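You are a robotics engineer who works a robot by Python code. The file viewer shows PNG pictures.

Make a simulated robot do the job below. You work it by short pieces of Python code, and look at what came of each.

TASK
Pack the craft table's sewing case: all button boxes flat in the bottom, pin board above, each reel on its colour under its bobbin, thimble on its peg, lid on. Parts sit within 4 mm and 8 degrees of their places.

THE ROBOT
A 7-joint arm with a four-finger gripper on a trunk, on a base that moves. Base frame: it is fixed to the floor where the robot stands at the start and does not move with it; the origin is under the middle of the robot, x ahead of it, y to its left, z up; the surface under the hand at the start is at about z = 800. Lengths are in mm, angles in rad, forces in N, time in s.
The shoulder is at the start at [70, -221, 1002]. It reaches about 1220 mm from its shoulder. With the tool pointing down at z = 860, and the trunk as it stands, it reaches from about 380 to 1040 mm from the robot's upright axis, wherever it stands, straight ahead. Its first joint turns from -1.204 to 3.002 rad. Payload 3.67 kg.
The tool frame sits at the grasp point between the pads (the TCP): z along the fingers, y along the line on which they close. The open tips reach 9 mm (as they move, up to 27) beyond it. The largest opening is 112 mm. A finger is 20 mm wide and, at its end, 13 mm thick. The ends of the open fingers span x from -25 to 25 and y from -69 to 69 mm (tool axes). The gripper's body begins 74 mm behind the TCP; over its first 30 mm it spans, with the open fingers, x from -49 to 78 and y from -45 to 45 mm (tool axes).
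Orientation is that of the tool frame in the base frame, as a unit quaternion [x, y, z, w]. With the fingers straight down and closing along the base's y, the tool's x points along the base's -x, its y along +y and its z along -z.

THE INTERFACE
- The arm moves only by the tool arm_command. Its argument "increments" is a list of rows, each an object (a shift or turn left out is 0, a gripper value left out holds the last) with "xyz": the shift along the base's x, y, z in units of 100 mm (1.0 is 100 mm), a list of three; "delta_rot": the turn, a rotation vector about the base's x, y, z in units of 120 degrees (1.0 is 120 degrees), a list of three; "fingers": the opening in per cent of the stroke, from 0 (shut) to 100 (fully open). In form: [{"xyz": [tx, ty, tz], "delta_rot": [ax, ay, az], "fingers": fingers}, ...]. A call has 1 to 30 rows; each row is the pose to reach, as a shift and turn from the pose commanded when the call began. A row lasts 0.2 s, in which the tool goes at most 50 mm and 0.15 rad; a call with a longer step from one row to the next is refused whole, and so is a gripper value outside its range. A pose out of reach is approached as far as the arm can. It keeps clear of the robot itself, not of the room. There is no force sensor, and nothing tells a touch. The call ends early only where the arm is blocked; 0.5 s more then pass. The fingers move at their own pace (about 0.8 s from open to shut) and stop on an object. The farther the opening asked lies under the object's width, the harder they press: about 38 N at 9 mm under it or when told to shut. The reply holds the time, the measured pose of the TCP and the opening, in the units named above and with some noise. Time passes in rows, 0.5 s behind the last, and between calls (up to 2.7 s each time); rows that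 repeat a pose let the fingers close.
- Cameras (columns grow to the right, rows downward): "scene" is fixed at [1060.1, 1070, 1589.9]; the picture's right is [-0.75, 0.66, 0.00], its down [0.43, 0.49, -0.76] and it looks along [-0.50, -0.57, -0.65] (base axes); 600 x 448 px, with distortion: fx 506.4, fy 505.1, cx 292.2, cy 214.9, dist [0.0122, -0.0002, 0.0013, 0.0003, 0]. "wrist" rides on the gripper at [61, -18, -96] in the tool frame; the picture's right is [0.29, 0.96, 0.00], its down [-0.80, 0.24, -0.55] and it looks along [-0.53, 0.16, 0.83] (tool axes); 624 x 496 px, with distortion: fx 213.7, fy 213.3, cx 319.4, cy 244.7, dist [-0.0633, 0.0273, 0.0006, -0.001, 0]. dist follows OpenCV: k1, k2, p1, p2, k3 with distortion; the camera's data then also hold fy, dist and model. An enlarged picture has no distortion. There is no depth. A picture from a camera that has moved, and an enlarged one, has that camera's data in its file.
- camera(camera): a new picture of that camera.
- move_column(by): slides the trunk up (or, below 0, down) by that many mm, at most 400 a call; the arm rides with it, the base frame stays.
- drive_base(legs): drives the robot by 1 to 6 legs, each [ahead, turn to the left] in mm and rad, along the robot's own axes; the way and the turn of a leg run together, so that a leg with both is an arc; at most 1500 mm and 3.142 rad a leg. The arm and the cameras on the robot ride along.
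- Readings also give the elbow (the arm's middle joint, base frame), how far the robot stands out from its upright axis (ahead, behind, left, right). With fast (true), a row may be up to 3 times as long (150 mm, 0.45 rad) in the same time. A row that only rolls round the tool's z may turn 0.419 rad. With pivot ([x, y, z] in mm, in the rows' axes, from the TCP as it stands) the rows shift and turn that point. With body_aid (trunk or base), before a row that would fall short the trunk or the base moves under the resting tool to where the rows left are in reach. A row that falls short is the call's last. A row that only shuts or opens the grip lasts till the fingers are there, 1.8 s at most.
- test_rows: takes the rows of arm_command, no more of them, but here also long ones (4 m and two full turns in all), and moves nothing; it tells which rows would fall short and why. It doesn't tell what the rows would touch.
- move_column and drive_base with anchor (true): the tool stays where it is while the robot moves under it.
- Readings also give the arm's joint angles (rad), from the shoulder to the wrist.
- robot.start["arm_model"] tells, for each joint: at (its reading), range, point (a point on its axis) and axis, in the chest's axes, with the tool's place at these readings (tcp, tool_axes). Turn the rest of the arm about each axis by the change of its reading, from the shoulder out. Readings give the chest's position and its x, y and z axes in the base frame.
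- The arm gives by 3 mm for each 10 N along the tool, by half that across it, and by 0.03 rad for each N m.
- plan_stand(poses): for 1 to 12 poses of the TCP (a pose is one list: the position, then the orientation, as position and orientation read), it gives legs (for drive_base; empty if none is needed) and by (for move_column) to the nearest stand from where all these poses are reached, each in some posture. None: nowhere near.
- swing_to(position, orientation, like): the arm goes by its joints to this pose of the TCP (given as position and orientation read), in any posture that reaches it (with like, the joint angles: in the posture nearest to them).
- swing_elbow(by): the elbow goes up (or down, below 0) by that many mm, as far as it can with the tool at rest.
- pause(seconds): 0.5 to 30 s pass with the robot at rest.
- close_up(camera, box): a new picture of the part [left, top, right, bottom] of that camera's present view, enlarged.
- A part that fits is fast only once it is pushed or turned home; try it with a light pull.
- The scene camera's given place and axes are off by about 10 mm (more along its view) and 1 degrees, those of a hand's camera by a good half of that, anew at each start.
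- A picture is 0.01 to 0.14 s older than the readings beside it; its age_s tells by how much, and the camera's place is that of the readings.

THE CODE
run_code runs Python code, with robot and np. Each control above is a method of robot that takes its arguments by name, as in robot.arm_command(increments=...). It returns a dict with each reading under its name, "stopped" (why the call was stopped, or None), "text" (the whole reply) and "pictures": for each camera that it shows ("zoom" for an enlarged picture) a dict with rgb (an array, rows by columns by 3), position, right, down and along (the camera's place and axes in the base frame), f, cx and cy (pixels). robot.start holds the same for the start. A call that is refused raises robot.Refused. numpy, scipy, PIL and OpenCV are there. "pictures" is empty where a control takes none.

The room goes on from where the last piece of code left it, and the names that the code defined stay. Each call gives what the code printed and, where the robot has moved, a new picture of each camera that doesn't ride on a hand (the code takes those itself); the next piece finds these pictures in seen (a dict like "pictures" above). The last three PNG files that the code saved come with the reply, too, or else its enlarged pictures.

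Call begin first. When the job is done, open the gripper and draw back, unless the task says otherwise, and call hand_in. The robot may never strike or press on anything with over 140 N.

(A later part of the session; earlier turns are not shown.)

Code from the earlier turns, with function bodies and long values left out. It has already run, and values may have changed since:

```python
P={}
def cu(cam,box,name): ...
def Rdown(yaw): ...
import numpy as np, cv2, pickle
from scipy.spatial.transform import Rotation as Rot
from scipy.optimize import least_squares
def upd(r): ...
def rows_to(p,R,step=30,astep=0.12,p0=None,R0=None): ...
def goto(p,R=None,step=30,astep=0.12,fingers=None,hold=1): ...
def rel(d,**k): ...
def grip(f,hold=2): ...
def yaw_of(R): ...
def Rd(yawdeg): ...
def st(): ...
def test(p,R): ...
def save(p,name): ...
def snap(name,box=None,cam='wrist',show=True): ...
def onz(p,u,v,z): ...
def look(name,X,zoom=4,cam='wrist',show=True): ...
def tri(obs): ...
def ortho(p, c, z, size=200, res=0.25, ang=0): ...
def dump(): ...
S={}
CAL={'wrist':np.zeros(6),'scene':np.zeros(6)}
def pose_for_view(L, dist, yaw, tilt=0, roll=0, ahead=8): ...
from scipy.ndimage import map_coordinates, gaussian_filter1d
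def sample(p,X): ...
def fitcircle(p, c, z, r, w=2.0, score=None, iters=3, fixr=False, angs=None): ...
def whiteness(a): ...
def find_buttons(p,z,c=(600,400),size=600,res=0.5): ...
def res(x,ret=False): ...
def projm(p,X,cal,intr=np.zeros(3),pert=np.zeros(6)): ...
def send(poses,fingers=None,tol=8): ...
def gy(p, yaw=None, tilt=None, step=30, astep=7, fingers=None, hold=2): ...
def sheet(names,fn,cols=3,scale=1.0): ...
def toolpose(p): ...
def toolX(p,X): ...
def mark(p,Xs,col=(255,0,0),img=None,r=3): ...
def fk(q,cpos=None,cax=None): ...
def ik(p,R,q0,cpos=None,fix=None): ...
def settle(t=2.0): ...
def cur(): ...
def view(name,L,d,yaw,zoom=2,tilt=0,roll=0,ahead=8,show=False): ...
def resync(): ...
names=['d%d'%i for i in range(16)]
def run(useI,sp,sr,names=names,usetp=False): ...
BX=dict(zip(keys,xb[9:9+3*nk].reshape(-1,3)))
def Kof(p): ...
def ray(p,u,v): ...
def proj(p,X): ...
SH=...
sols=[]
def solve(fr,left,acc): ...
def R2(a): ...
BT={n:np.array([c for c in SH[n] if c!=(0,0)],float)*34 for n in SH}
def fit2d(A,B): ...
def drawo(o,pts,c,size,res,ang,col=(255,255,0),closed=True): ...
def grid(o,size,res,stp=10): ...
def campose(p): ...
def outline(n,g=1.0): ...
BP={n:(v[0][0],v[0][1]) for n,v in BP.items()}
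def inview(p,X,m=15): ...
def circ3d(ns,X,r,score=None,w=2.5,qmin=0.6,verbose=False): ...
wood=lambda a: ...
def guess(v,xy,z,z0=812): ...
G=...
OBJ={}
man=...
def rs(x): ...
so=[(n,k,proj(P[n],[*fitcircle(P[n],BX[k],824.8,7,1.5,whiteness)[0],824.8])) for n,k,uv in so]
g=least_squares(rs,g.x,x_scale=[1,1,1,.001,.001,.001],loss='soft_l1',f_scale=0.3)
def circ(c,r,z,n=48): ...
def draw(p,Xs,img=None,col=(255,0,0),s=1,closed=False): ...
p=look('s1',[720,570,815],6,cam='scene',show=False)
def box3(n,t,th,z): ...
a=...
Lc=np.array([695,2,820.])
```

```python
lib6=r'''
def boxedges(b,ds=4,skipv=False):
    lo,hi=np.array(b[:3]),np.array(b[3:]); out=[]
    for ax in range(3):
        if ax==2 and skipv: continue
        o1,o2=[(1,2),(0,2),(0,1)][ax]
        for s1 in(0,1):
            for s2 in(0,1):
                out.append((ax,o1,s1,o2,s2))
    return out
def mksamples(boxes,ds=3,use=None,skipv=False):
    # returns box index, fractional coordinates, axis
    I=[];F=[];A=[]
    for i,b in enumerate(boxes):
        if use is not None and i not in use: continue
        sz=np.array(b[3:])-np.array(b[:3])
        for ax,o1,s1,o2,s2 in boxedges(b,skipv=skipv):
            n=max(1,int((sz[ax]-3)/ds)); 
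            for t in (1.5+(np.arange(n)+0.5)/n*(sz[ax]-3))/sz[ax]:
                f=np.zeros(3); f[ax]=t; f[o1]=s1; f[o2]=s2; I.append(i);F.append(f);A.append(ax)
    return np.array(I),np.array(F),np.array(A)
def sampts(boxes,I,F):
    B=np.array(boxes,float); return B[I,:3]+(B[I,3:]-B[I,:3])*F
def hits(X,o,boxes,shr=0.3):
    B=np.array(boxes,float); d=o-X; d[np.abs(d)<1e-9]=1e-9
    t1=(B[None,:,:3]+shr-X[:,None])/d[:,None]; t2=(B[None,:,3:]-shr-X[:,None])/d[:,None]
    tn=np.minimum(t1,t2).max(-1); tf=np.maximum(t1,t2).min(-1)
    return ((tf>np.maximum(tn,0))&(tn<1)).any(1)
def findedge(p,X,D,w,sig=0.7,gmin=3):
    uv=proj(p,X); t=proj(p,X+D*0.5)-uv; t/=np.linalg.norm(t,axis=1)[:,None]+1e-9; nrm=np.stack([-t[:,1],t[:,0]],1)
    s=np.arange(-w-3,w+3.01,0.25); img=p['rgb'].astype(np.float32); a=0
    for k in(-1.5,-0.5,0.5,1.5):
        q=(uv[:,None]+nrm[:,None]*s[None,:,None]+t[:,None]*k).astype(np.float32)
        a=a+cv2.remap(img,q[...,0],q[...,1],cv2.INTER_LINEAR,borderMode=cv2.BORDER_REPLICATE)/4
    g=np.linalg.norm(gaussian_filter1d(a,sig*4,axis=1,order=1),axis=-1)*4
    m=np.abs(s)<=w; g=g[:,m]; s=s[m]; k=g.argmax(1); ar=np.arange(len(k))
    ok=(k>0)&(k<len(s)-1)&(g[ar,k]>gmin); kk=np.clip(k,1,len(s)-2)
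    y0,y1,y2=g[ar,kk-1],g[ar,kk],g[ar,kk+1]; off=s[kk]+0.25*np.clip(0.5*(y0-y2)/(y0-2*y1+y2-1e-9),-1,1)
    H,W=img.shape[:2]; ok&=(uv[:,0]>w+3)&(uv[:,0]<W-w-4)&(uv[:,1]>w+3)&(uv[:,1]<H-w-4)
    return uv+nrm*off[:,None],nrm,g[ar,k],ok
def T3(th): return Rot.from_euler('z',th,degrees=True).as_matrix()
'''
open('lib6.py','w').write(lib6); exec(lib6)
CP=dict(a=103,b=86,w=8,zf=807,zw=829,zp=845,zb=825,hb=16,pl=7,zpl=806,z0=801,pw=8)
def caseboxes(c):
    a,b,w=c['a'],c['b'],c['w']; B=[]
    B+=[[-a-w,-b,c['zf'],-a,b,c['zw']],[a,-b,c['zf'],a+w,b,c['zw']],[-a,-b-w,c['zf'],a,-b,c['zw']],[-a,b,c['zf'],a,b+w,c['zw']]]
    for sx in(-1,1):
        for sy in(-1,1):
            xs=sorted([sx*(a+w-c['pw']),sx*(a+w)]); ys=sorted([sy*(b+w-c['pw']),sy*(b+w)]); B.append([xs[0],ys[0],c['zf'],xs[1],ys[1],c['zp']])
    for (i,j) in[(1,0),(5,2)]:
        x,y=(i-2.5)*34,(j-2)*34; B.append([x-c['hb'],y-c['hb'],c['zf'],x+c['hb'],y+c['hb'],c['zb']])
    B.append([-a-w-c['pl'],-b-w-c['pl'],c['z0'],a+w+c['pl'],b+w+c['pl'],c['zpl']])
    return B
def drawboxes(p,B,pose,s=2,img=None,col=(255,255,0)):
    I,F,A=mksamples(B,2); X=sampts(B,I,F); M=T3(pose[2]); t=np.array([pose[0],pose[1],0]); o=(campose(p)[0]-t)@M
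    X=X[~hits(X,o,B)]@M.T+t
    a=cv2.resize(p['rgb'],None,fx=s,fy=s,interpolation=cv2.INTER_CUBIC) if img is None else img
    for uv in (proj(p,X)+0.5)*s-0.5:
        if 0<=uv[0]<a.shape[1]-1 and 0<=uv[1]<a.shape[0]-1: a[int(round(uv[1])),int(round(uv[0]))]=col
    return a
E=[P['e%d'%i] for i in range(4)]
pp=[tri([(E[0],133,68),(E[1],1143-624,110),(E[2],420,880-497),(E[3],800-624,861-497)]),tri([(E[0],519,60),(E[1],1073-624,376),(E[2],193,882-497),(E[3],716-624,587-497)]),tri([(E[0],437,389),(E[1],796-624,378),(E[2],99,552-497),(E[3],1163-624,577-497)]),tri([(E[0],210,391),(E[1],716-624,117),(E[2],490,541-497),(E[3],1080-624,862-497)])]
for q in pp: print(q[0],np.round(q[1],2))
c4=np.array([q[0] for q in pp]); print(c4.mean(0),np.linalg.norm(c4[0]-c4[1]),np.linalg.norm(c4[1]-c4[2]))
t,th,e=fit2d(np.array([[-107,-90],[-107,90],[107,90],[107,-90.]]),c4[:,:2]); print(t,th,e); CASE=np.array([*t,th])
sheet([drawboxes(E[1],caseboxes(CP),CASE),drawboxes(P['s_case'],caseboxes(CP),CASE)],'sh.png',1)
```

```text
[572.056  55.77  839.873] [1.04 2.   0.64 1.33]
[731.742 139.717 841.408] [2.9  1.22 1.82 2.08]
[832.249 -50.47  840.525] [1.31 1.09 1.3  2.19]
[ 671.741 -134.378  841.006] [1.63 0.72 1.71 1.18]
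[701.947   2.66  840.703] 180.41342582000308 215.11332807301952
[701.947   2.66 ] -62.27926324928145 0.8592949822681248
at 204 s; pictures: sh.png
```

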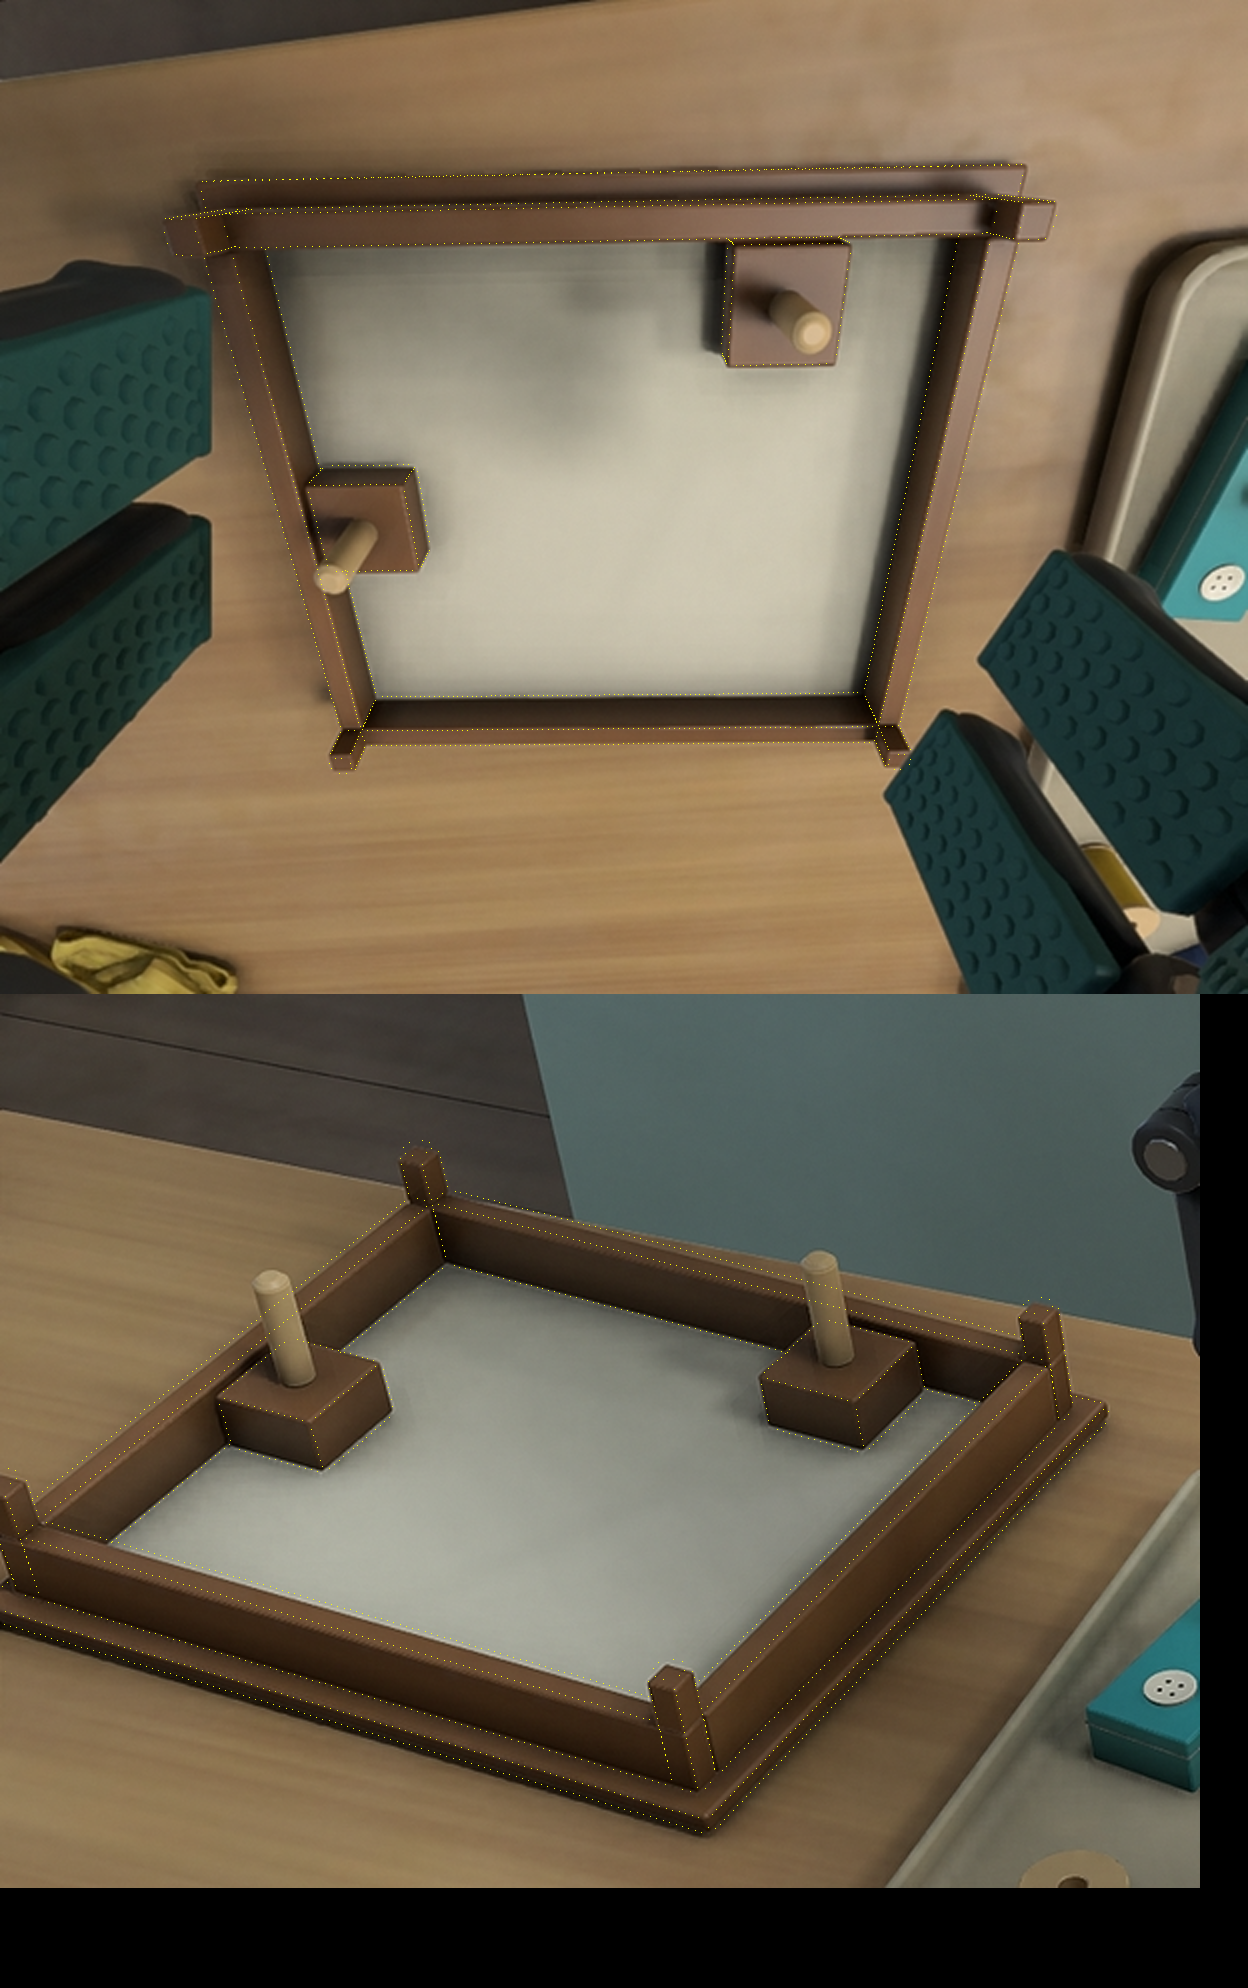

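```python
ck=['a','b','w','zf','zw','zp','zb','hb','pl','zpl','z0']
vn=['e0','e1','e2','e3','s_case','case0','case1','case2']
xx=np.r_[CASE,[CP[k] for k in ck],np.zeros(6*len(vn))]; nc=3+len(ck)
def unp(x):
    c=dict(CP); c.update(zip(ck,x[3:nc])); c['pw']=c['w']; return c
for it,w in enumerate([4,3,2.5,2,1.5,1.5]):
    c=unp(xx); B=caseboxes(c); I,F,A=mksamples(B,4); M=T3(xx[2]); t=np.array([xx[0],xx[1],0]); data=[]
    for j,n in enumerate(vn):
        p=P[n]; p['pert']=xx[nc+6*j:nc+6*j+6]; X=sampts(B,I,F); v=~hits(X,(campose(p)[0]-t)@M,B)
        uv,nr,g,ok=findedge(p,X[v]@M.T+t,np.eye(3)[A[v]]@M.T,w)
        data.append((I[v][ok],F[v][ok],uv[ok],nr[ok],np.sqrt(np.minimum(g[ok],25)/25)))
    def rs(x):
        B=caseboxes(unp(x)); M=T3(x[2]); t=np.array([x[0],x[1],0]); out=[]
        for j,n in enumerate(vn):
            p=P[n]; p['pert']=x[nc+6*j:nc+6*j+6]; I_,F_,uv,nr,wt=data[j]
            out.append(((proj(p,sampts(B,I_,F_)@M.T+t)-uv)*nr).sum(1)*wt)
        out.append((x[nc:].reshape(-1,6)/np.array([.6,.6,.6,.001,.001,.001])).ravel()*0.25)
        return np.concatenate(out)
    g=least_squares(rs,xx,x_scale='jac',loss='cauchy',f_scale=0.5,max_nfev=15); xx=g.x; rs(xx)
    print(xx[:3],{k:round(float(v),2) for k,v in unp(xx).items()},np.median(np.abs(g.fun)).round(3))
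print(xx[nc:].reshape(-1,6)*[1,1,1,1e3,1e3,1e3])
CP=unp(xx); CASE=xx[:3].copy()
def cw(x,y,z=None):
    q=R2(CASE[2])@np.array([x,y])+CASE[:2]; return q if z is None else np.array([*q,z])
for (i,j) in[(1,0),(5,2)]: print(cw((i-2.5)*34,(j-2)*34),circ3d(vn,cw((i-2.5)*34,(j-2)*34,858),4.5,None,w=1.5,qmin=0.3))
sheet([drawboxes(P['s_case'],caseboxes(CP),CASE)],'sh.png',1)
```

```text
[701.987   2.615 -62.259] {'a': 102.84, 'b': 85.85, 'w': 8.36, 'zf': 808.28, 'zw': 828.04, 'zp': 843.1, 'zb': 825.92, 'hb': 16.14, 'pl': 7.32, 'zpl': 807.48, 'z0': 799.83, 'pw': 8.36} 0.278
[702.636   2.539 -62.228] {'a': 102.69, 'b': 85.68, 'w': 8.52, 'zf': 809.24, 'zw': 828.72, 'zp': 843.65, 'zb': 826.6, 'hb': 16.13, 'pl': 7.34, 'zpl': 808.37, 'z0': 801.11, 'pw': 8.52} 0.237
[702.623   2.413 -62.225] {'a': 102.74, 'b': 85.73, 'w': 8.53, 'zf': 809.12, 'zw': 828.6, 'zp': 843.55, 'zb': 826.49, 'hb': 16.12, 'pl': 7.35, 'zpl': 808.25, 'z0': 800.98, 'pw': 8.53} 0.231
[702.578   2.289 -62.229] {'a': 102.78, 'b': 85.75, 'w': 8.53, 'zf': 809.02, 'zw': 828.51, 'zp': 843.47, 'zb': 826.42, 'hb': 16.11, 'pl': 7.36, 'zpl': 808.16, 'z0': 800.9, 'pw': 8.53} 0.219
[702.601   2.258 -62.233] {'a': 102.79, 'b': 85.75, 'w': 8.53, 'zf': 809.02, 'zw': 828.49, 'zp': 843.45, 'zb': 826.41, 'hb': 16.1, 'pl': 7.36, 'zpl': 808.17, 'z0': 800.9, 'pw': 8.53} 0.207
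[702.57    2.253 -62.236] {'a': 102.8, 'b': 85.75, 'w': 8.53, 'zf': 809.0, 'zw': 828.48, 'zp': 843.44, 'zb': 826.4, 'hb': 16.1, 'pl': 7.36, 'zpl': 808.16, 'z0': 800.88, 'pw': 8.53} 0.206
[[-0.51   1.051 -0.272 -5.852 -0.895  0.926]
 [-0.675 -0.731 -0.481  0.85  -4.854  0.331]
 [ 0.51  -0.028 -0.178  0.646 -0.378  0.47 ]
 [ 2.33   0.284 -0.285 -2.088  2.632  0.086]
 [ 0.57   0.119  3.002  0.341 -1.349 -0.89 ]
 [-3.008 -1.263 -0.376  0.171 -4.798 -0.7  ]
 [ 0.049 -0.492  0.541 -0.518 -4.934  0.696]
 [-0.077  1.178  1.348 -2.756  0.712  0.241]]
[618.641  15.704] (array([618.467,  15.844, 859.643]), 4.814905223199218, array([0.1 , 0.21, 0.17, 0.33, 0.1 , 0.23, 0.07, 0.04]), ['e0', 'e1', 'e2', 'e3', 's_case', 'case0', 'case1', 'case2'])
[742.166 -72.962] (array([742.182, -73.009, 859.625]), 5.0161665196217715, array([0.3 , 0.19, 0.26, 0.32, 0.05, 0.16, 0.25, 0.26]), ['e0', 'e1', 'e2', 'e3', 's_case', 'case0', 'case1', 'case2'])
at 204 s; pictures: sh.png
```

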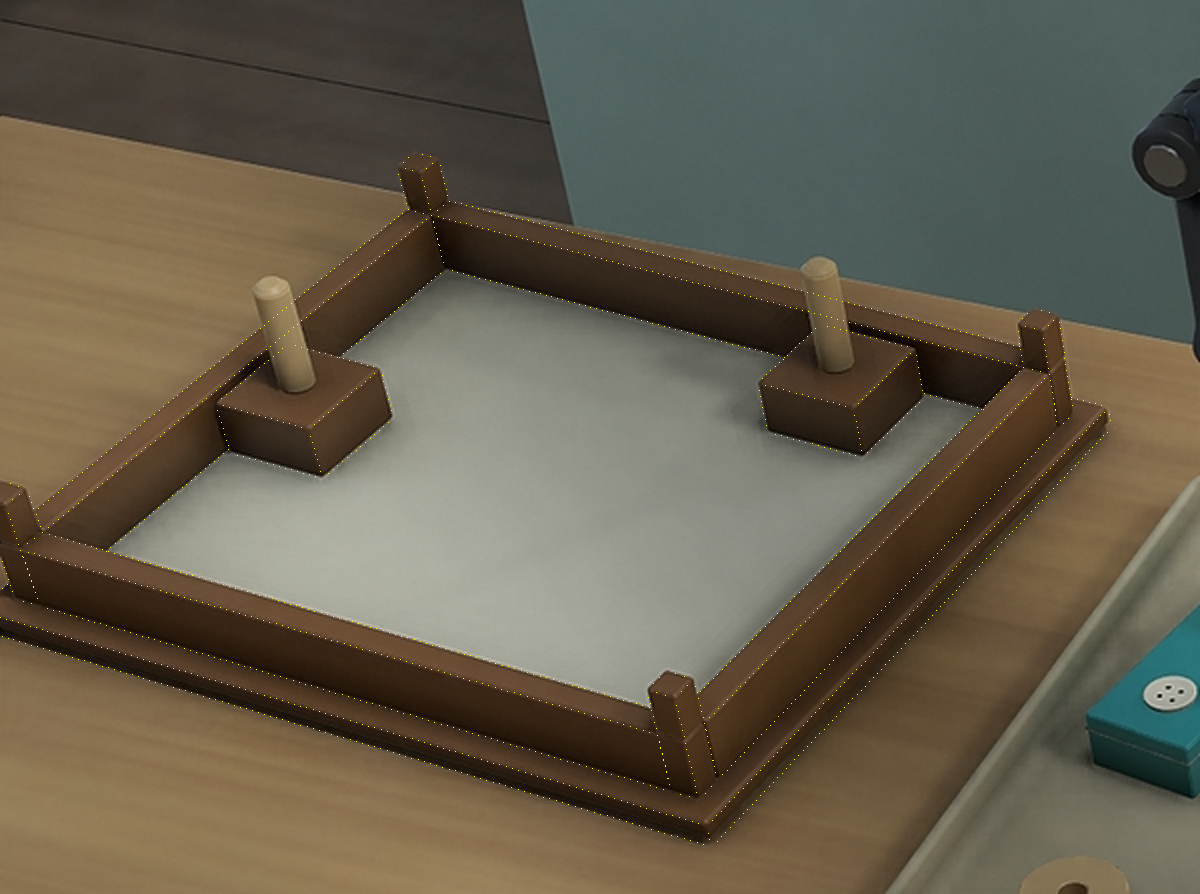

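```python
lib7=r'''
def settle(t=1.5): upd(robot.pause(seconds=t))
def cur(): return toolpose(snap('tmp',show=False))
def tiltof(R): 
    return (Rd(yaw_of(R)).inv()*R).as_rotvec()
def tipz(g): return 27-(58-np.sqrt(58**2-(g/2-14)**2))
def gripboxes(g,m=1.5):
    t=tipz(g); B=[]
    for s in(-1,1):
        y=sorted([s*(g/2-m),s*(g/2+14+m)]); B.append([-25-m,y[0],t-36,25+m,y[1],t+m])
        y=sorted([s*(g/2-m),s*(g/2+20+m)]); B.append([-28-m,y[0],t-60,28+m,y[1],t-34])
        y=sorted([s*(min(g/2,12)-m),s*(max(g/2+20,36)+m)]); B.append([-26-m,y[0],-80,26+m,y[1],t-58])
    B.append([-34,-45,-130,34,45,-72]); return B
def occl_grip(p,X):
    t,R=toolpose(p); M=R.as_matrix(); q=dict(p); q.pop('pert',None)
    o0,M0=campose(q); o1,M1=campose(p); Xn=(X-o1)@M1@M0.T+o0
    return hits((Xn-t)@M,(o0-t)@M,gripboxes(p['gap']),0)
def move(p,yaw=None,tilt=None,**k):
    return gy(p,yaw,tilt,**k)
def nudge(dp,dyaw=0,drot=None,step=10,hold=2):
    R=Rot.from_euler('z',dyaw,degrees=True)*S['cR']
    if drot is not None: R=Rot.from_rotvec(drot)*R
    return goto(S['cp']+np.array(dp,float),R,step=step,astep=0.05,hold=hold)
'''
open('lib7.py','w').write(lib7); exec(lib7)
gy([660,200,1000],143.8,fingers=27)
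kn=BP['red'][0]
gy([*kn,960],143.8); gy([*kn,890],143.8,step=15); settle(2)
t,R=cur(); print(t,yaw_of(R),R.as_matrix()[:,2]); st()
p=look('w1',[*kn,824],2,show=False)
s=look('s1',[*kn,850],6,cam='scene',show=False)
def padlines(p,g=None):
    g=p['gap'] if g is None else g; z=tipz(g); out=[]
    for sy in(-1,1):
        for x0,x1 in[(-25,-5),(5,25)]:
            out.append([toolX(p,q) for q in [[x0,sy*g/2,z-20],[x0,sy*g/2,z],[x1,sy*g/2,z],[x1,sy*g/2,z-20]]])
    return out
Ls=padlines(p)+[box3('red',*BP['red'],823.5),circ(kn,6.5,838.3)]
sheet([draw(p,Ls,s=1.5),draw(s,Ls,s=1.5)],'sh.png',2)
```

```text
[529.933 465.557 888.347] 143.59696263986916 [ 0.001  0.005 -1.   ]
p [529.9 464.5 888.8] cmd [529.6 464.1 890. ] yaw 143.64 z [ 0.001  0.002 -1.   ] gap 29.9 q [ 2.065  0.646  0.866  2.103 -1.405 -1.049 -0.703] elb [589.0, 48.3, 1346.8]
at 213 s; pictures: scene, sh.png
```

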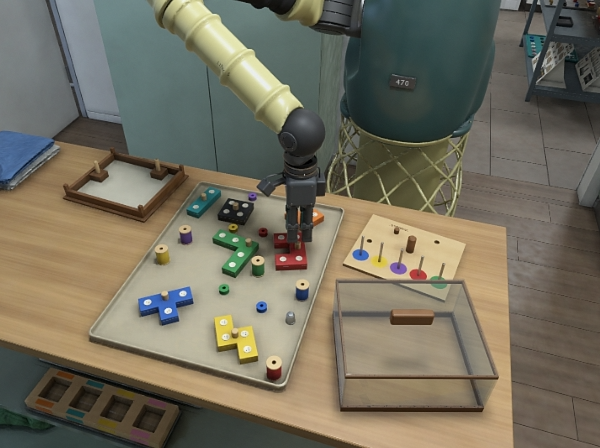

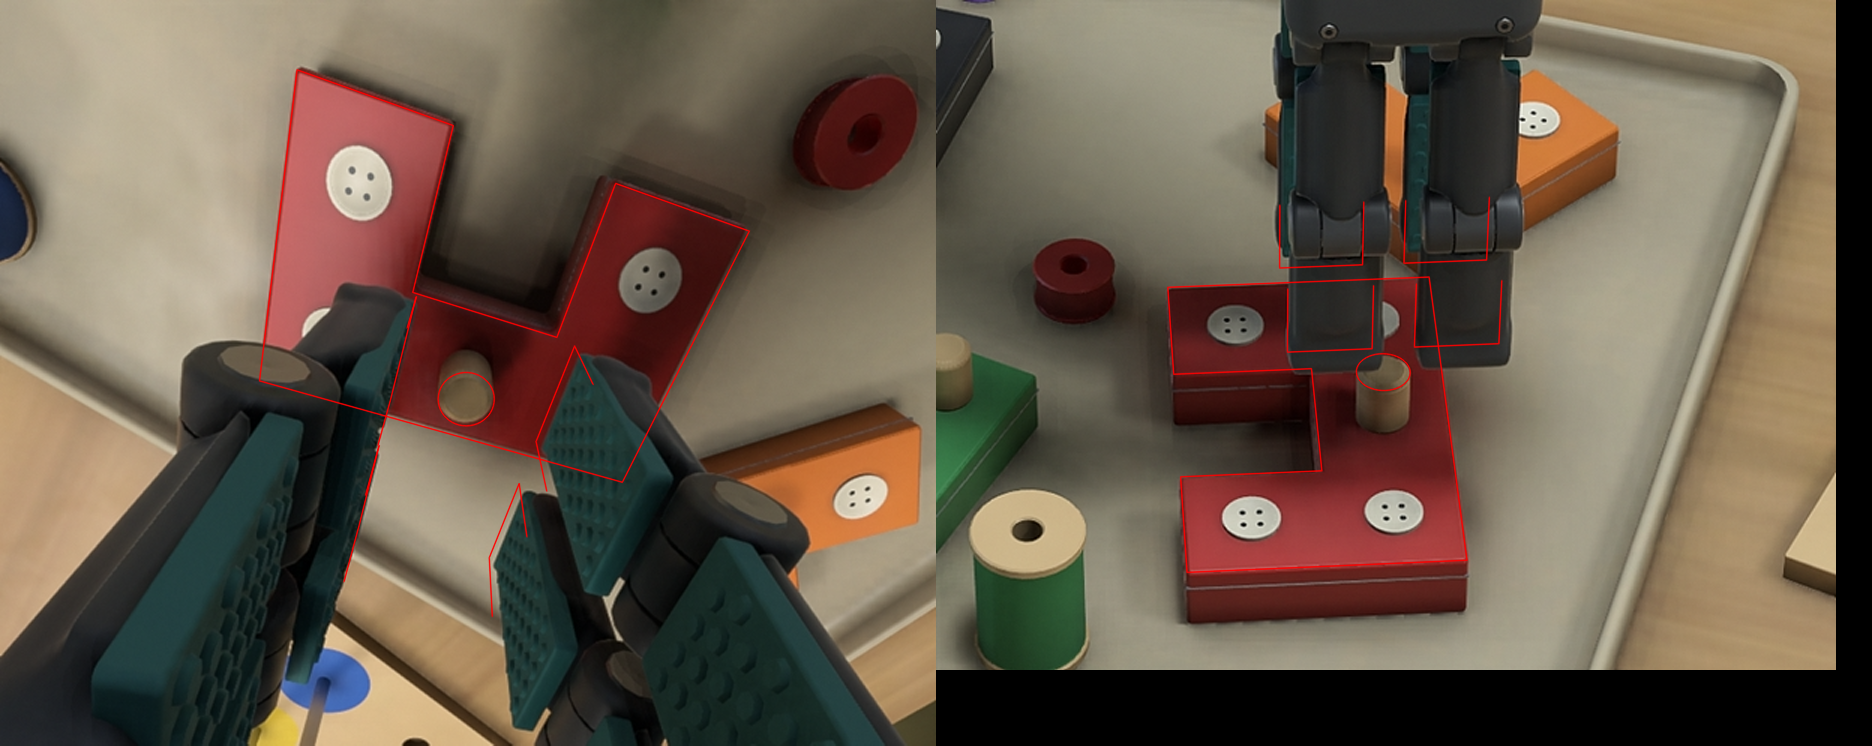

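```python
lib8=r'''
def m_circle(c,r,z,n=40,w=1.0):
    t=np.linspace(0,2*np.pi,n,endpoint=False)
    return np.stack([c[0]+r*np.cos(t),c[1]+r*np.sin(t),np.full(n,z)],1),np.stack([-np.sin(t),np.cos(t),0*t],1),np.full(n,w)
def m_poly(o,z,ds=2,w=1.0):
    X=[];D=[]
    for a,b in zip(o,np.roll(o,-1,0)):
        L=np.linalg.norm(b-a); d=(b-a)/L; n=int((L-4)/ds)
        for s in 2+(np.arange(n)+.5)/n*(L-4): X.append([*(a+d*s),z]); D.append([*d,0])
    return np.array(X),np.array(D),np.full(len(X),w)
def m_cat(*ms): return tuple(np.concatenate([m[i] for m in ms]) for i in range(3))
def box_solids(n):
    B=[]; cs=[tuple(c) for c in SH[n]]
    for c in cs:
        x,y=np.array(c)*34; B.append([x-16,y-16,-18,x+16,y+16,0])
        if (c[0]+1,c[1]) in cs: B.append([x,y-16,-18,x+34,y+16,0])
        if (c[0],c[1]+1) in cs: B.append([x-16,y,-18,x+16,y+34,0])
    if n=='black': B.append([-33,-33,-18,33,33,0])
    B.append([-6.5,-6.5,0,6.5,6.5,15]); return B
def box_model(n):   # origin: knob axis, top face
    o=outline(n)
    return dict(m=m_cat(m_poly(o,-0.3,2,0.6),m_poly(o,-17.7,3,0.4),*[m_circle(b,7.02,1.3,40,1.0) for b in BT[n]]),B=box_solids(n))
def case_model():
    B=caseboxes(CP); I,F,A=mksamples(B,2.5); X=sampts(B,I,F); keep=X[:,2]>CP['z0']+1
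    ms=[(X[keep],np.eye(3)[A][keep],np.ones(keep.sum()))]; B=list(B)
    for (i,j) in[(1,0),(5,2)]:
        x,y=(i-2.5)*34,(j-2)*34
        B.append([x-5.5,y-5.5,CP['zb'],x+5.5,y+5.5,861])
    return dict(m=m_cat(*ms),B=B)
def Tm(x,y,z,th): 
    T=np.eye(4); T[:3,:3]=T3(th); T[:3,3]=[x,y,z]; return T
def ap(T,X): return np.asarray(X)@T[:3,:3].T+T[:3,3]
def Tth(T): return np.degrees(np.arctan2(T[1,0],T[0,0]))
def Tstr(T): return 'xyz %s th %.2f tilt(mrad) %s'%(T[:3,3].round(2),Tth(T),(T[:2,2]*1000).round(1))
def visible(p,mod,T,occ=(),grip=True,m=0.3):
    X=mod['m'][0]; o=campose(p)[0]; Ti=np.linalg.inv(T); Xw=ap(T,X)
    v=~hits(X,ap(Ti,o),mod['B'],m) if len(mod['B']) else np.ones(len(X),bool)
    for B,To in occ:
        Ti=np.linalg.inv(To); v&=~hits(ap(Ti,Xw),ap(Ti,o),B,-1.0)
    if grip and p['cam']=='wrist': v&=~occl_grip(p,Xw)
    v&=((Xw-o)@campose(p)[1][:,2])>10
    return v
def fitmodel(ps,mod,T0,occ=(),ws=(3,2,1.2,0.8),sig=(3,3,1.5,0.006,0.006,0.03),piv=None,grip=True,info=None):
    # ws in mm; prior about T0, turns about piv (world)
    ps=ps if isinstance(ps,list) else [ps]; X,D,W=mod['m']; x=np.zeros(6); piv=T0[:3,3] if piv is None else np.array(piv,float)
    def TT(x):
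        A=np.eye(4); A[:3,:3]=Rot.from_rotvec(x[3:]).as_matrix(); A[:3,3]=piv-A[:3,:3]@piv+x[:3]; return A@T0
    for w in ws:
        T=TT(x); data=[]
        for p in ps:
            v=visible(p,mod,T,occ,grip)
            if v.sum()<3: continue
            Xw=ap(T,X[v]); o,M=campose(p); uv0=proj(p,Xw); H,Wd=p['rgb'].shape[:2]; ins=(uv0[:,0]>0)&(uv0[:,0]<Wd)&(uv0[:,1]>0)&(uv0[:,1]<H)
            if ins.sum()<3: continue
            sc=p['f']/np.median(((Xw-o)@M[:,2])[ins])
            uv,nr,g,ok=findedge(p,Xw,D[v]@T[:3,:3].T,max(1.5,w*sc)); ok&=ins
            data.append((p,X[v][ok],uv[ok],nr[ok],W[v][ok]*np.sqrt(np.minimum(g[ok],25)/25),sc))
        def rs(x):
            T=TT(x); return np.concatenate([((proj(p,ap(T,Xl))-uv)*nr).sum(1)*wt for p,Xl,uv,nr,wt,sc in data])
        for k in range(6):
            r0=rs(x); J=np.stack([(rs(x+np.eye(6)[i]*h)-r0)/h for i,h in enumerate([.01]*3+[1e-4]*3)],1)
            c=max(0.5,w*data[0][5]*0.25); wt=1/(1+(r0/c)**2); s0=1.0
            A=(J*wt[:,None]).T@J/s0**2+np.diag(1/np.array(sig)**2); x=x-np.linalg.solve(A,(J*wt[:,None]).T@r0/s0**2+x/np.array(sig)**2)
    r0=rs(x); FI.update(n=len(r0),inl=int((np.abs(r0)<0.7).sum()),med=float(np.median(np.abs(r0)).round(2)),sd=(np.sqrt(np.diag(np.linalg.inv(A)))*[1,1,1,1e3,1e3,1e3]).round(2))
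    return TT(x)
FI={}
def drawmodel(p,mod,T,occ=(),img=None,s=1.5,col=(255,255,0),grip=True):
    v=visible(p,mod,T,occ,grip); a=cv2.resize(p['rgb'],None,fx=s,fy=s,interpolation=cv2.INTER_CUBIC) if img is None else img
    for uv in (proj(p,ap(T,mod['m'][0][v]))+0.5)*s-0.5:
        if 0<=uv[0]<a.shape[1]-1 and 0<=uv[1]<a.shape[0]-1: cv2.circle(a,(int(round(uv[0]*16)),int(round(uv[1]*16))),12,col,-1,cv2.LINE_AA,4)
    return a
def Ttool(p):
    t,R=toolpose(p); T=np.eye(4); T[:3,:3]=R.as_matrix(); T[:3,3]=t; return T
'''
open('lib8.py','w').write(lib8); exec(lib8)
MB={n:box_model(n) for n in SH}; MC=case_model()
TB={n:Tm(*BP[n][0],823.5,BP[n][1]) for n in SH}
p=P['w1']; T=fitmodel(p,MB['red'],TB['red']); print(Tstr(TB['red'])); print(Tstr(T),FI); print('in tool',Tstr(np.linalg.inv(Ttool(p))@T))
save(drawmodel(p,MB['red'],T),'sh.png')
```

```text
xyz [529.56 464.13 823.5 ] th -126.25 tilt(mrad) [ 0. -0.]
xyz [529.92 464.22 822.76] th -126.12 tilt(mrad) [0.2 2.1] {'n': 245, 'inl': 204, 'med': 0.26, 'sd': array([0.06, 0.06, 0.21, 4.58, 4.74, 1.48])}
in tool xyz [ 0.91  1.41 65.58] th 89.72 tilt(mrad) [-3.  -6.8]
at 213 s; pictures: sh.png
```

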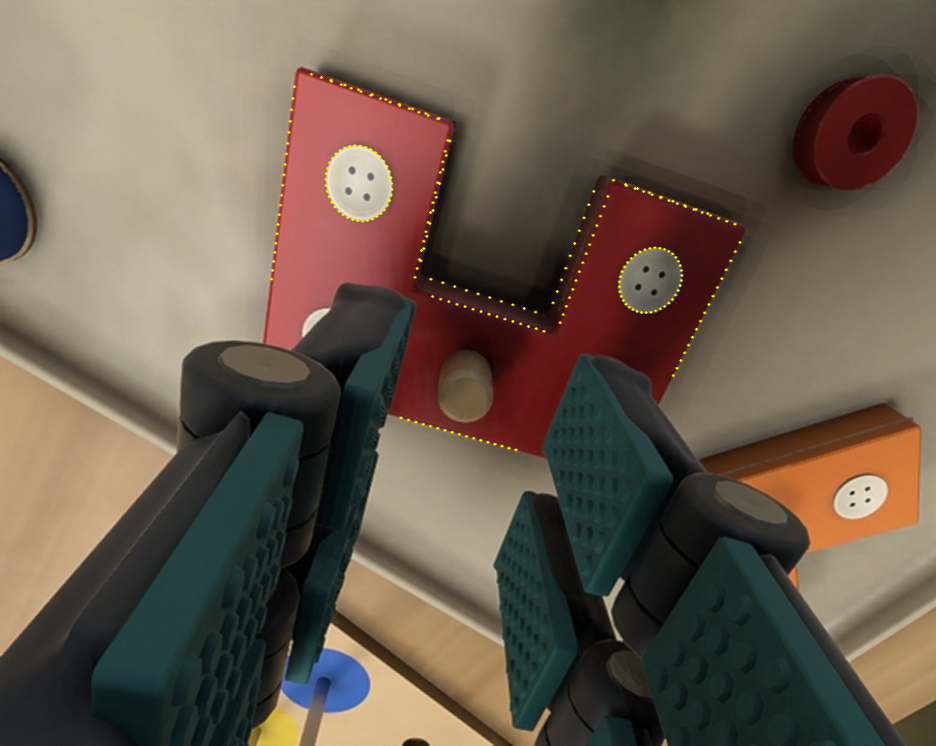

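```python
def wrap(a): return (a+180)%360-180
def meas_box(n,name='w1',zoom=2):
    T0=TB[n]; c=ap(T0,[*BT[n].mean(0)*0.5,0]); p=look(name,c,zoom,show=False)
    T=fitmodel(p,MB[n],T0); return p,T
GC=np.array([0.,0.])   # groove centre in (camera-derived) tool frame
def approach_box(n,zrel,yawrel,settle_t=1.5):
    # one look, then move so that the box top is zrel under the TCP
    p,T=meas_box(n); t,R=toolpose(p)
    Rw=Rd(Tth(T)+yawrel); want=T[:3,3]-Rw.apply([*GC,zrel]); dp=want-t; dr=(Rw*R.inv()).as_rotvec()
    print(' in tool',Tstr(np.linalg.inv(Ttool(p))@T),FI['inl'],'-> dp',dp.round(2),'dr',(dr*1000).round(1))
    nudge(dp,drot=dr,step=8); settle(settle_t)
approach_box('red',48,270); approach_box('red',30,270)
p,T=meas_box('red'); print(' in tool',Tstr(np.linalg.inv(Ttool(p))@T),FI); st()
s=look('s1',[*kn,840],6,cam='scene',show=False)
sheet([drawmodel(p,MB['red'],T),draw(s,padlines(p),s=1.5)],'sh.png',2)
```

```text
in tool xyz [ 0.9   1.44 65.57] th 89.71 tilt(mrad) [-2.6 -6.6] 203 -> dp [ -0.04  -1.36 -17.58] dr [-5.1  1.4  5.1]
 in tool xyz [-0.06 -0.59 48.27] th 90.20 tilt(mrad) [-4.6  2.1] 194 -> dp [  0.11   0.34 -18.27] dr [ 3.7 -3.9 -3.6]
 in tool xyz [-0.5  -0.02 30.25] th 89.83 tilt(mrad) [-0.9 -3. ] {'n': 218, 'inl': 187, 'med': 0.35, 'sd': array([0.05, 0.05, 0.18, 4.07, 4.14, 1.25])}
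p [529.2 464.9 853.5] cmd [529.6 463.1 854.1] yaw 143.75 z [ 0.003 -0.003 -1.   ] gap 29.9 q [ 2.023  0.63   0.838  2.094 -1.454 -1.014 -0.682] elb [595.3, 58.8, 1327.5]
at 218 s; pictures: scene, sh.png
```

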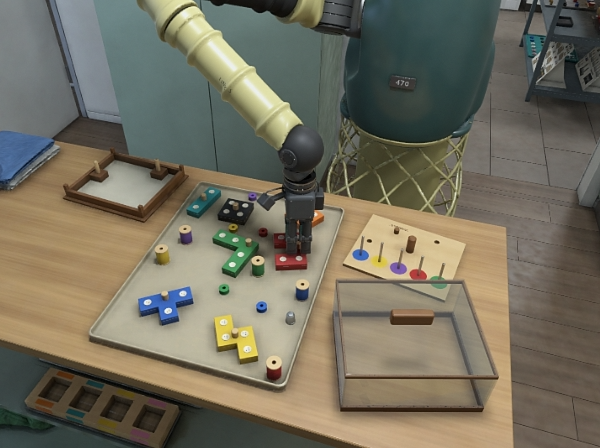

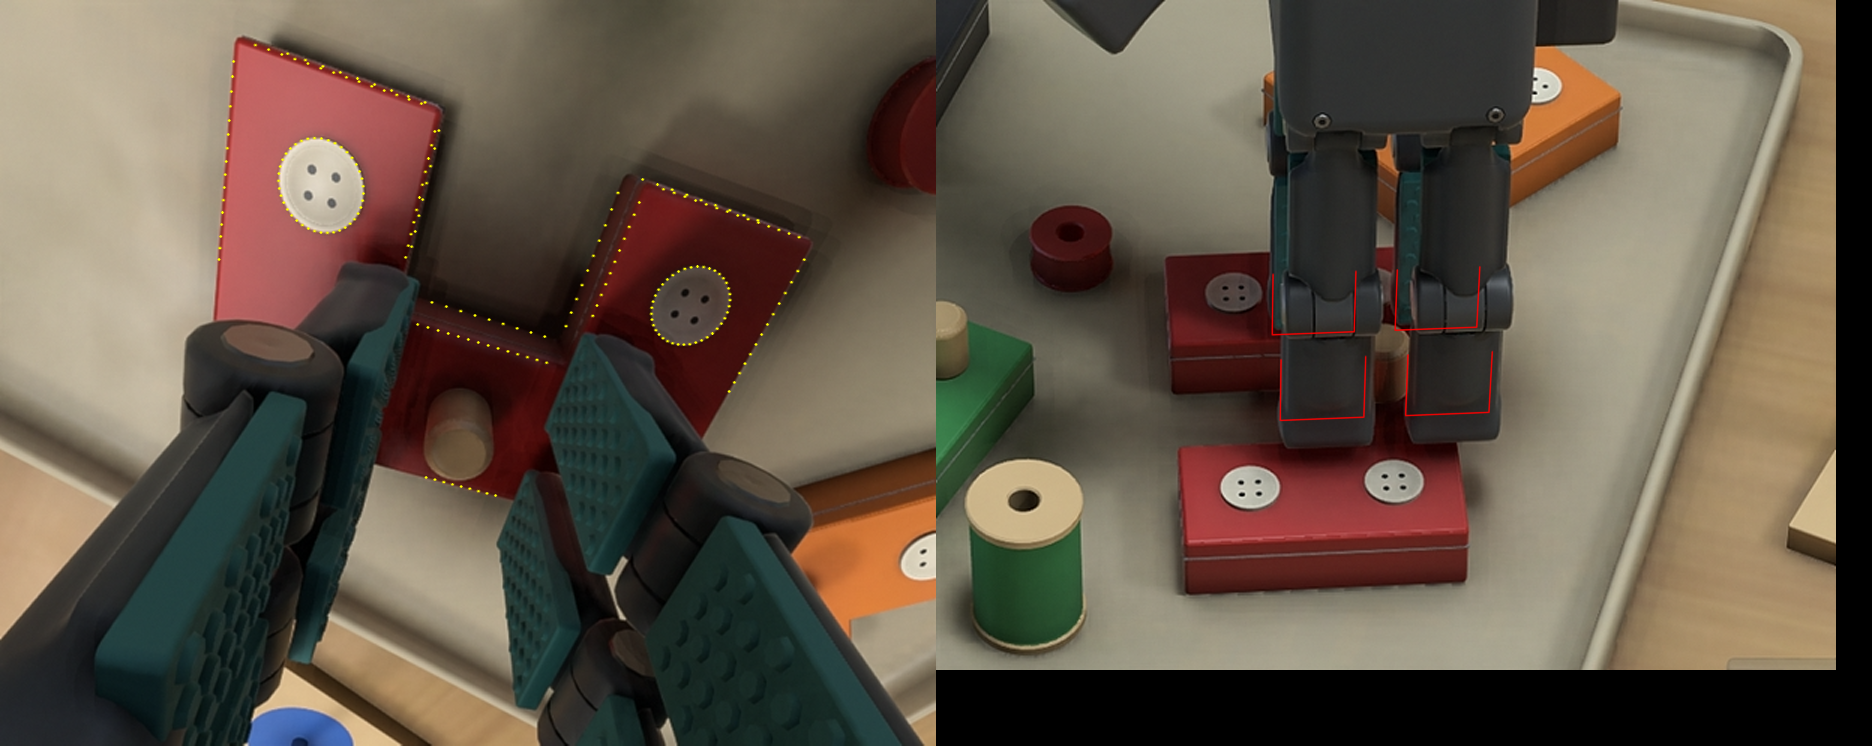

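```python
for f in(14,6,0):
    grip(f,3); print(f,S['gap'])
settle(1)
p,T=meas_box('red'); print(' in tool',Tstr(np.linalg.inv(Ttool(p))@T),FI, Tstr(T)); H=np.linalg.inv(Ttool(p))@T
nudge([0,0,30],step=6); settle(1.5)
def meas_held(n,H,name='w1',zoom=2,sig=(2,2,2,0.03,0.03,0.05),occ=()):
    f0=snap('tmp',show=False); T0=Ttool(f0)@H; c=ap(T0,[*BT[n].mean(0)*0.5,0]); p=look(name,c,zoom,show=False)
    T=fitmodel(p,MB[n],T0,sig=sig,occ=occ); return p,T,np.linalg.inv(Ttool(p))@T
p,T,H=meas_held('red',H); print(Tstr(H),FI,S['gap'])
s=look('s1',[*kn,860],6,cam='scene',show=False)
sheet([drawmodel(p,MB['red'],T),drawmodel(s,MB['red'],T)],'sh.png',2)
```

```text
14 15.1
6 7.4
0 7.4
 in tool xyz [-0.44  0.63 29.67] th 89.63 tilt(mrad) [-1.4 -1.6] {'n': 198, 'inl': 168, 'med': 0.3, 'sd': array([0.04, 0.05, 0.19, 4.03, 4.55, 1.17])} xyz [528.38 464.64 823.19] th -125.91 tilt(mrad) [-2.3  4. ]
xyz [-0.45  0.6  29.58] th 89.63 tilt(mrad) [ 2.3 -3.5] {'n': 190, 'inl': 170, 'med': 0.24, 'sd': array([0.04, 0.05, 0.28, 5.6 , 7.42, 1.19])} 7.4
at 230 s; pictures: scene, sh.png
```

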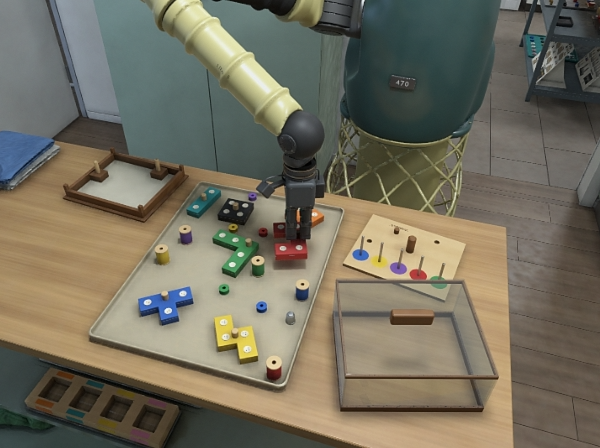

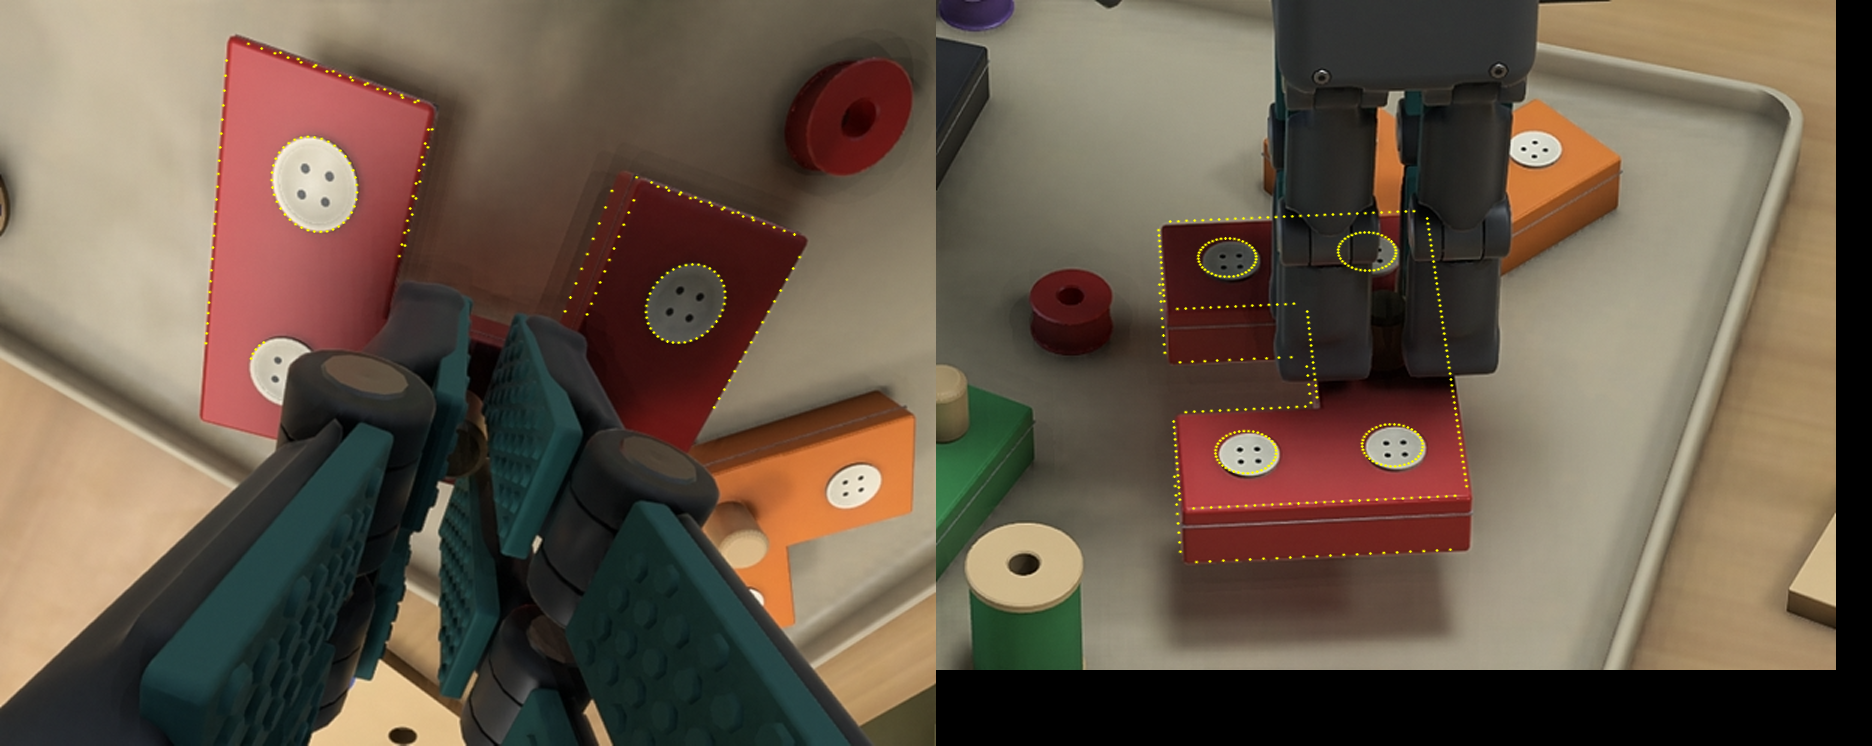

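```python
GC=np.array([-0.45,0.6])
SOL={n:(v[0],(v[1]-[2.5,2])*34) for n,(cs,v) in sols[0].items()}
TC=Tm(CASE[0],CASE[1],0,CASE[2]); ZT=CP['zf']+18
PL={}   # placed boxes in the case frame
def case_full():
    ms=[MC['m']]; B=list(MC['B'])
    for n,T in PL.items():
        for b in BT[n]:
            X,D,W=m_circle(b,7.02,1.3,30,1.0); ms.append((ap(T,X),D@T[:3,:3].T,W))
        for b in MB[n]['B']:
            c=ap(T,np.array([b[:3],b[3:]])); B.append([*c.min(0),*c.max(0)])
    return dict(m=m_cat(*ms),B=B)
def case_look(n,H,zoom=1.6):
    f0=snap('tmp',show=False); T0=Ttool(f0)@H
    p=look('w1',toolX(f0,[20,0,45]),zoom,show=False)
    Tb=fitmodel(p,MB[n],T0,sig=(1,1,0.5,0.01,0.01,0.03),occ=[(MC['B'],TC)],ws=(2,1.2,0.8)); fb=dict(FI)
    mc=case_full(); piv=np.r_[Tb[:2,3],820]
    Tc=fitmodel(p,mc,TC,occ=[(MB[n]['B'],Tb)],sig=(2,2,1.5,0.004,0.004,0.006),piv=piv,ws=(3,2,1.2,0.8,0.6)); fc=dict(FI)
    rel=np.linalg.inv(Tc)@Tb; k,xy=SOL[n]
    e=np.r_[rel[:2,3]-xy,rel[2,3]-ZT,wrap(Tth(rel)-k)]
    print(' err xy %s above %.2f th %.2f tilt %s | box n%d case n%d/%d med %.2f sd %s caseoff %s'%(e[:2].round(2),e[2],e[3],(rel[:2,2]*1000).round(1),fb['inl'],fc['inl'],fc['n'],fc['med'],fc['sd'][:3],(ap(Tc,[*xy,820])-ap(TC,[*xy,820])).round(2)))
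    img=drawmodel(p,mc,Tc,occ=[(MB[n]['B'],Tb)]); img=drawmodel(p,MB[n],Tb,occ=[(MC['B'],TC)],img=img,col=(0,255,255))
    return dict(p=p,Tb=Tb,Tc=Tc,e=e,rel=rel,img=img,H=np.linalg.inv(Ttool(p))@Tb)
def case_fix(m,above,level=True,step=6,settle_t=1.5):
    e=m['e']; M=m['Tc'][:3,:3]; dp=M@np.array([-e[0],-e[1],above-e[2]])
    t,R=toolpose(m['p']); dr=np.zeros(3)
    if level:
        z=m['Tb'][:3,2]; dr=np.cross(z,M[:,2])*0.7
    dr[2]=-np.radians(e[3])
    lever=m['Tb'][:3,3]+[0,0,-10]-t; dp=dp-np.cross(dr,lever)
    nudge(dp,drot=dr,step=step); settle(settle_t)
def carry_to_case(n,H,yaw):
    gy([*S['cp'][:2],960],step=20)
    xy=cw(*SOL[n][1]); gy([*xy,960],yaw); gy([*xy,915],yaw,step=15); settle(2)
carry_to_case('red',H,27.76)
m=case_look('red',H); print(Tstr(m['H'])); save(m['img'],'sh.png'); st()
```

```text
err xy [-0.13 -0.18] above 58.00 th 0.18 tilt [-16.4   7.1] | box n171 case n413/475 med 0.30 sd [0.06 0.09 0.3 ] caseoff [ 0.54 -1.3   0.33]
xyz [-0.35  0.73 29.64] th 89.89 tilt(mrad) [-4.6  6. ]
p [649.   32.2 914.4] cmd [648.7  31.5 915. ] yaw 27.88 z [ 0.001 -0.006 -1.   ] gap 7.4 q [ 2.557  1.724  0.621  2.133 -1.669 -1.669  0.513] elb [356.1, -347.7, 1094.1]
at 239 s; pictures: scene, sh.png
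```

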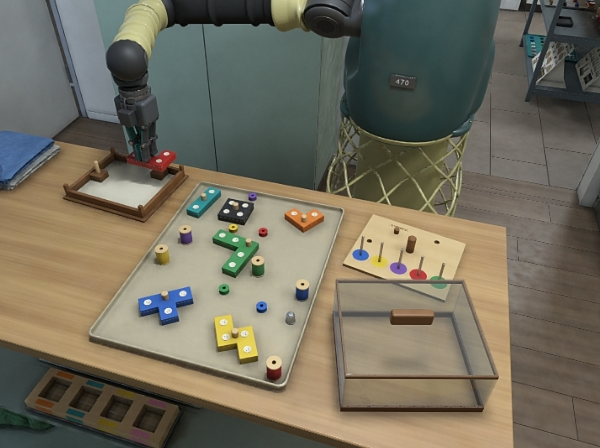

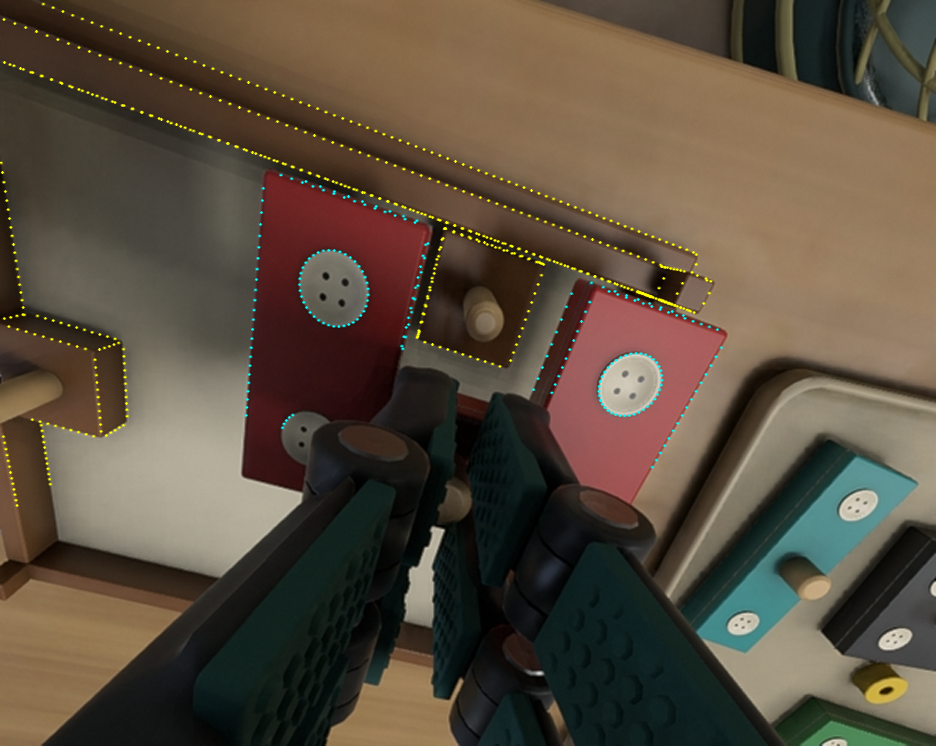

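```python
def flatH(H):
    A=np.eye(4); A[:3,3]=H[:3,3]; Rm=Rot.from_matrix(H[:3,:3]); z=H[:3,2]; ax=np.cross(z,[0,0,-1.]); A[:3,:3]=(Rot.from_rotvec(ax)*Rm).as_matrix(); return A
def case_look(n,H,zoom=1.6,st_=0.004):
    f0=snap('tmp',show=False); T0=Ttool(f0)@H
    p=look('w1',toolX(f0,[20,0,45]),zoom,show=False)
    Tb=fitmodel(p,MB[n],T0,sig=(1,1,0.5,st_,st_,0.03),occ=[(MC['B'],TC)],ws=(2,1.2,0.8)); fb=dict(FI)
    mc=case_full(); piv=np.r_[Tb[:2,3],820]
    Tc=fitmodel(p,mc,TC,occ=[(MB[n]['B'],Tb)],sig=(2,2,1.5,0.003,0.003,0.006),piv=piv,ws=(3,2,1.2,0.8,0.6)); fc=dict(FI)
    rel=np.linalg.inv(Tc)@Tb; k,xy=SOL[n]
    e=np.r_[rel[:2,3]-xy,rel[2,3]-ZT,wrap(Tth(rel)-k)]
    print(' err xy %s above %.2f th %.2f tilt %s | box n%d case n%d/%d med %.2f sd %s caseoff %s z %.1f'%(e[:2].round(2),e[2],e[3],(rel[:2,2]*1000).round(1),fb['inl'],fc['inl'],fc['n'],fc['med'],fc['sd'][:3],(ap(Tc,[*xy,820])-ap(TC,[*xy,820])).round(2),toolpose(p)[0][2]))
    img=drawmodel(p,mc,Tc,occ=[(MB[n]['B'],Tb)]); img=drawmodel(p,MB[n],Tb,occ=[(MC['B'],TC)],img=img,col=(0,255,255))
    return dict(p=p,Tb=Tb,Tc=Tc,e=e,rel=rel,img=img,H=np.linalg.inv(Ttool(p))@Tb)
H=flatH(m['H'])
m=case_look('red',H); case_fix(m,24); m=case_look('red',H); case_fix(m,23); m=case_look('red',H)
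s=look('s1',cw(*SOL['red'][1],835),6,cam='scene',show=False)
sheet([m['img'],cv2.resize(s['rgb'],None,fx=1.5,fy=1.5)],'sh.png',2)
```

```text
err xy [-0.03 -0.19] above 58.15 th 0.21 tilt [-12.    3.9] | box n162 case n394/476 med 0.33 sd [0.06 0.09 0.27] caseoff [ 0.53 -1.29  0.23] z 915.0
 err xy [ 0.4  -0.15] above 23.61 th -0.06 tilt [0.8 1.1] | box n166 case n260/314 med 0.29 sd [0.05 0.08 0.25] caseoff [ 0.57 -0.43  0.22] z 880.5
 err xy [ 0.12 -0.37] above 22.83 th -0.03 tilt [0.7 0.5] | box n168 case n272/319 med 0.30 sd [0.05 0.08 0.25] caseoff [0.3  0.28 0.7 ] z 880.2
at 244 s; pictures: scene, sh.png
```

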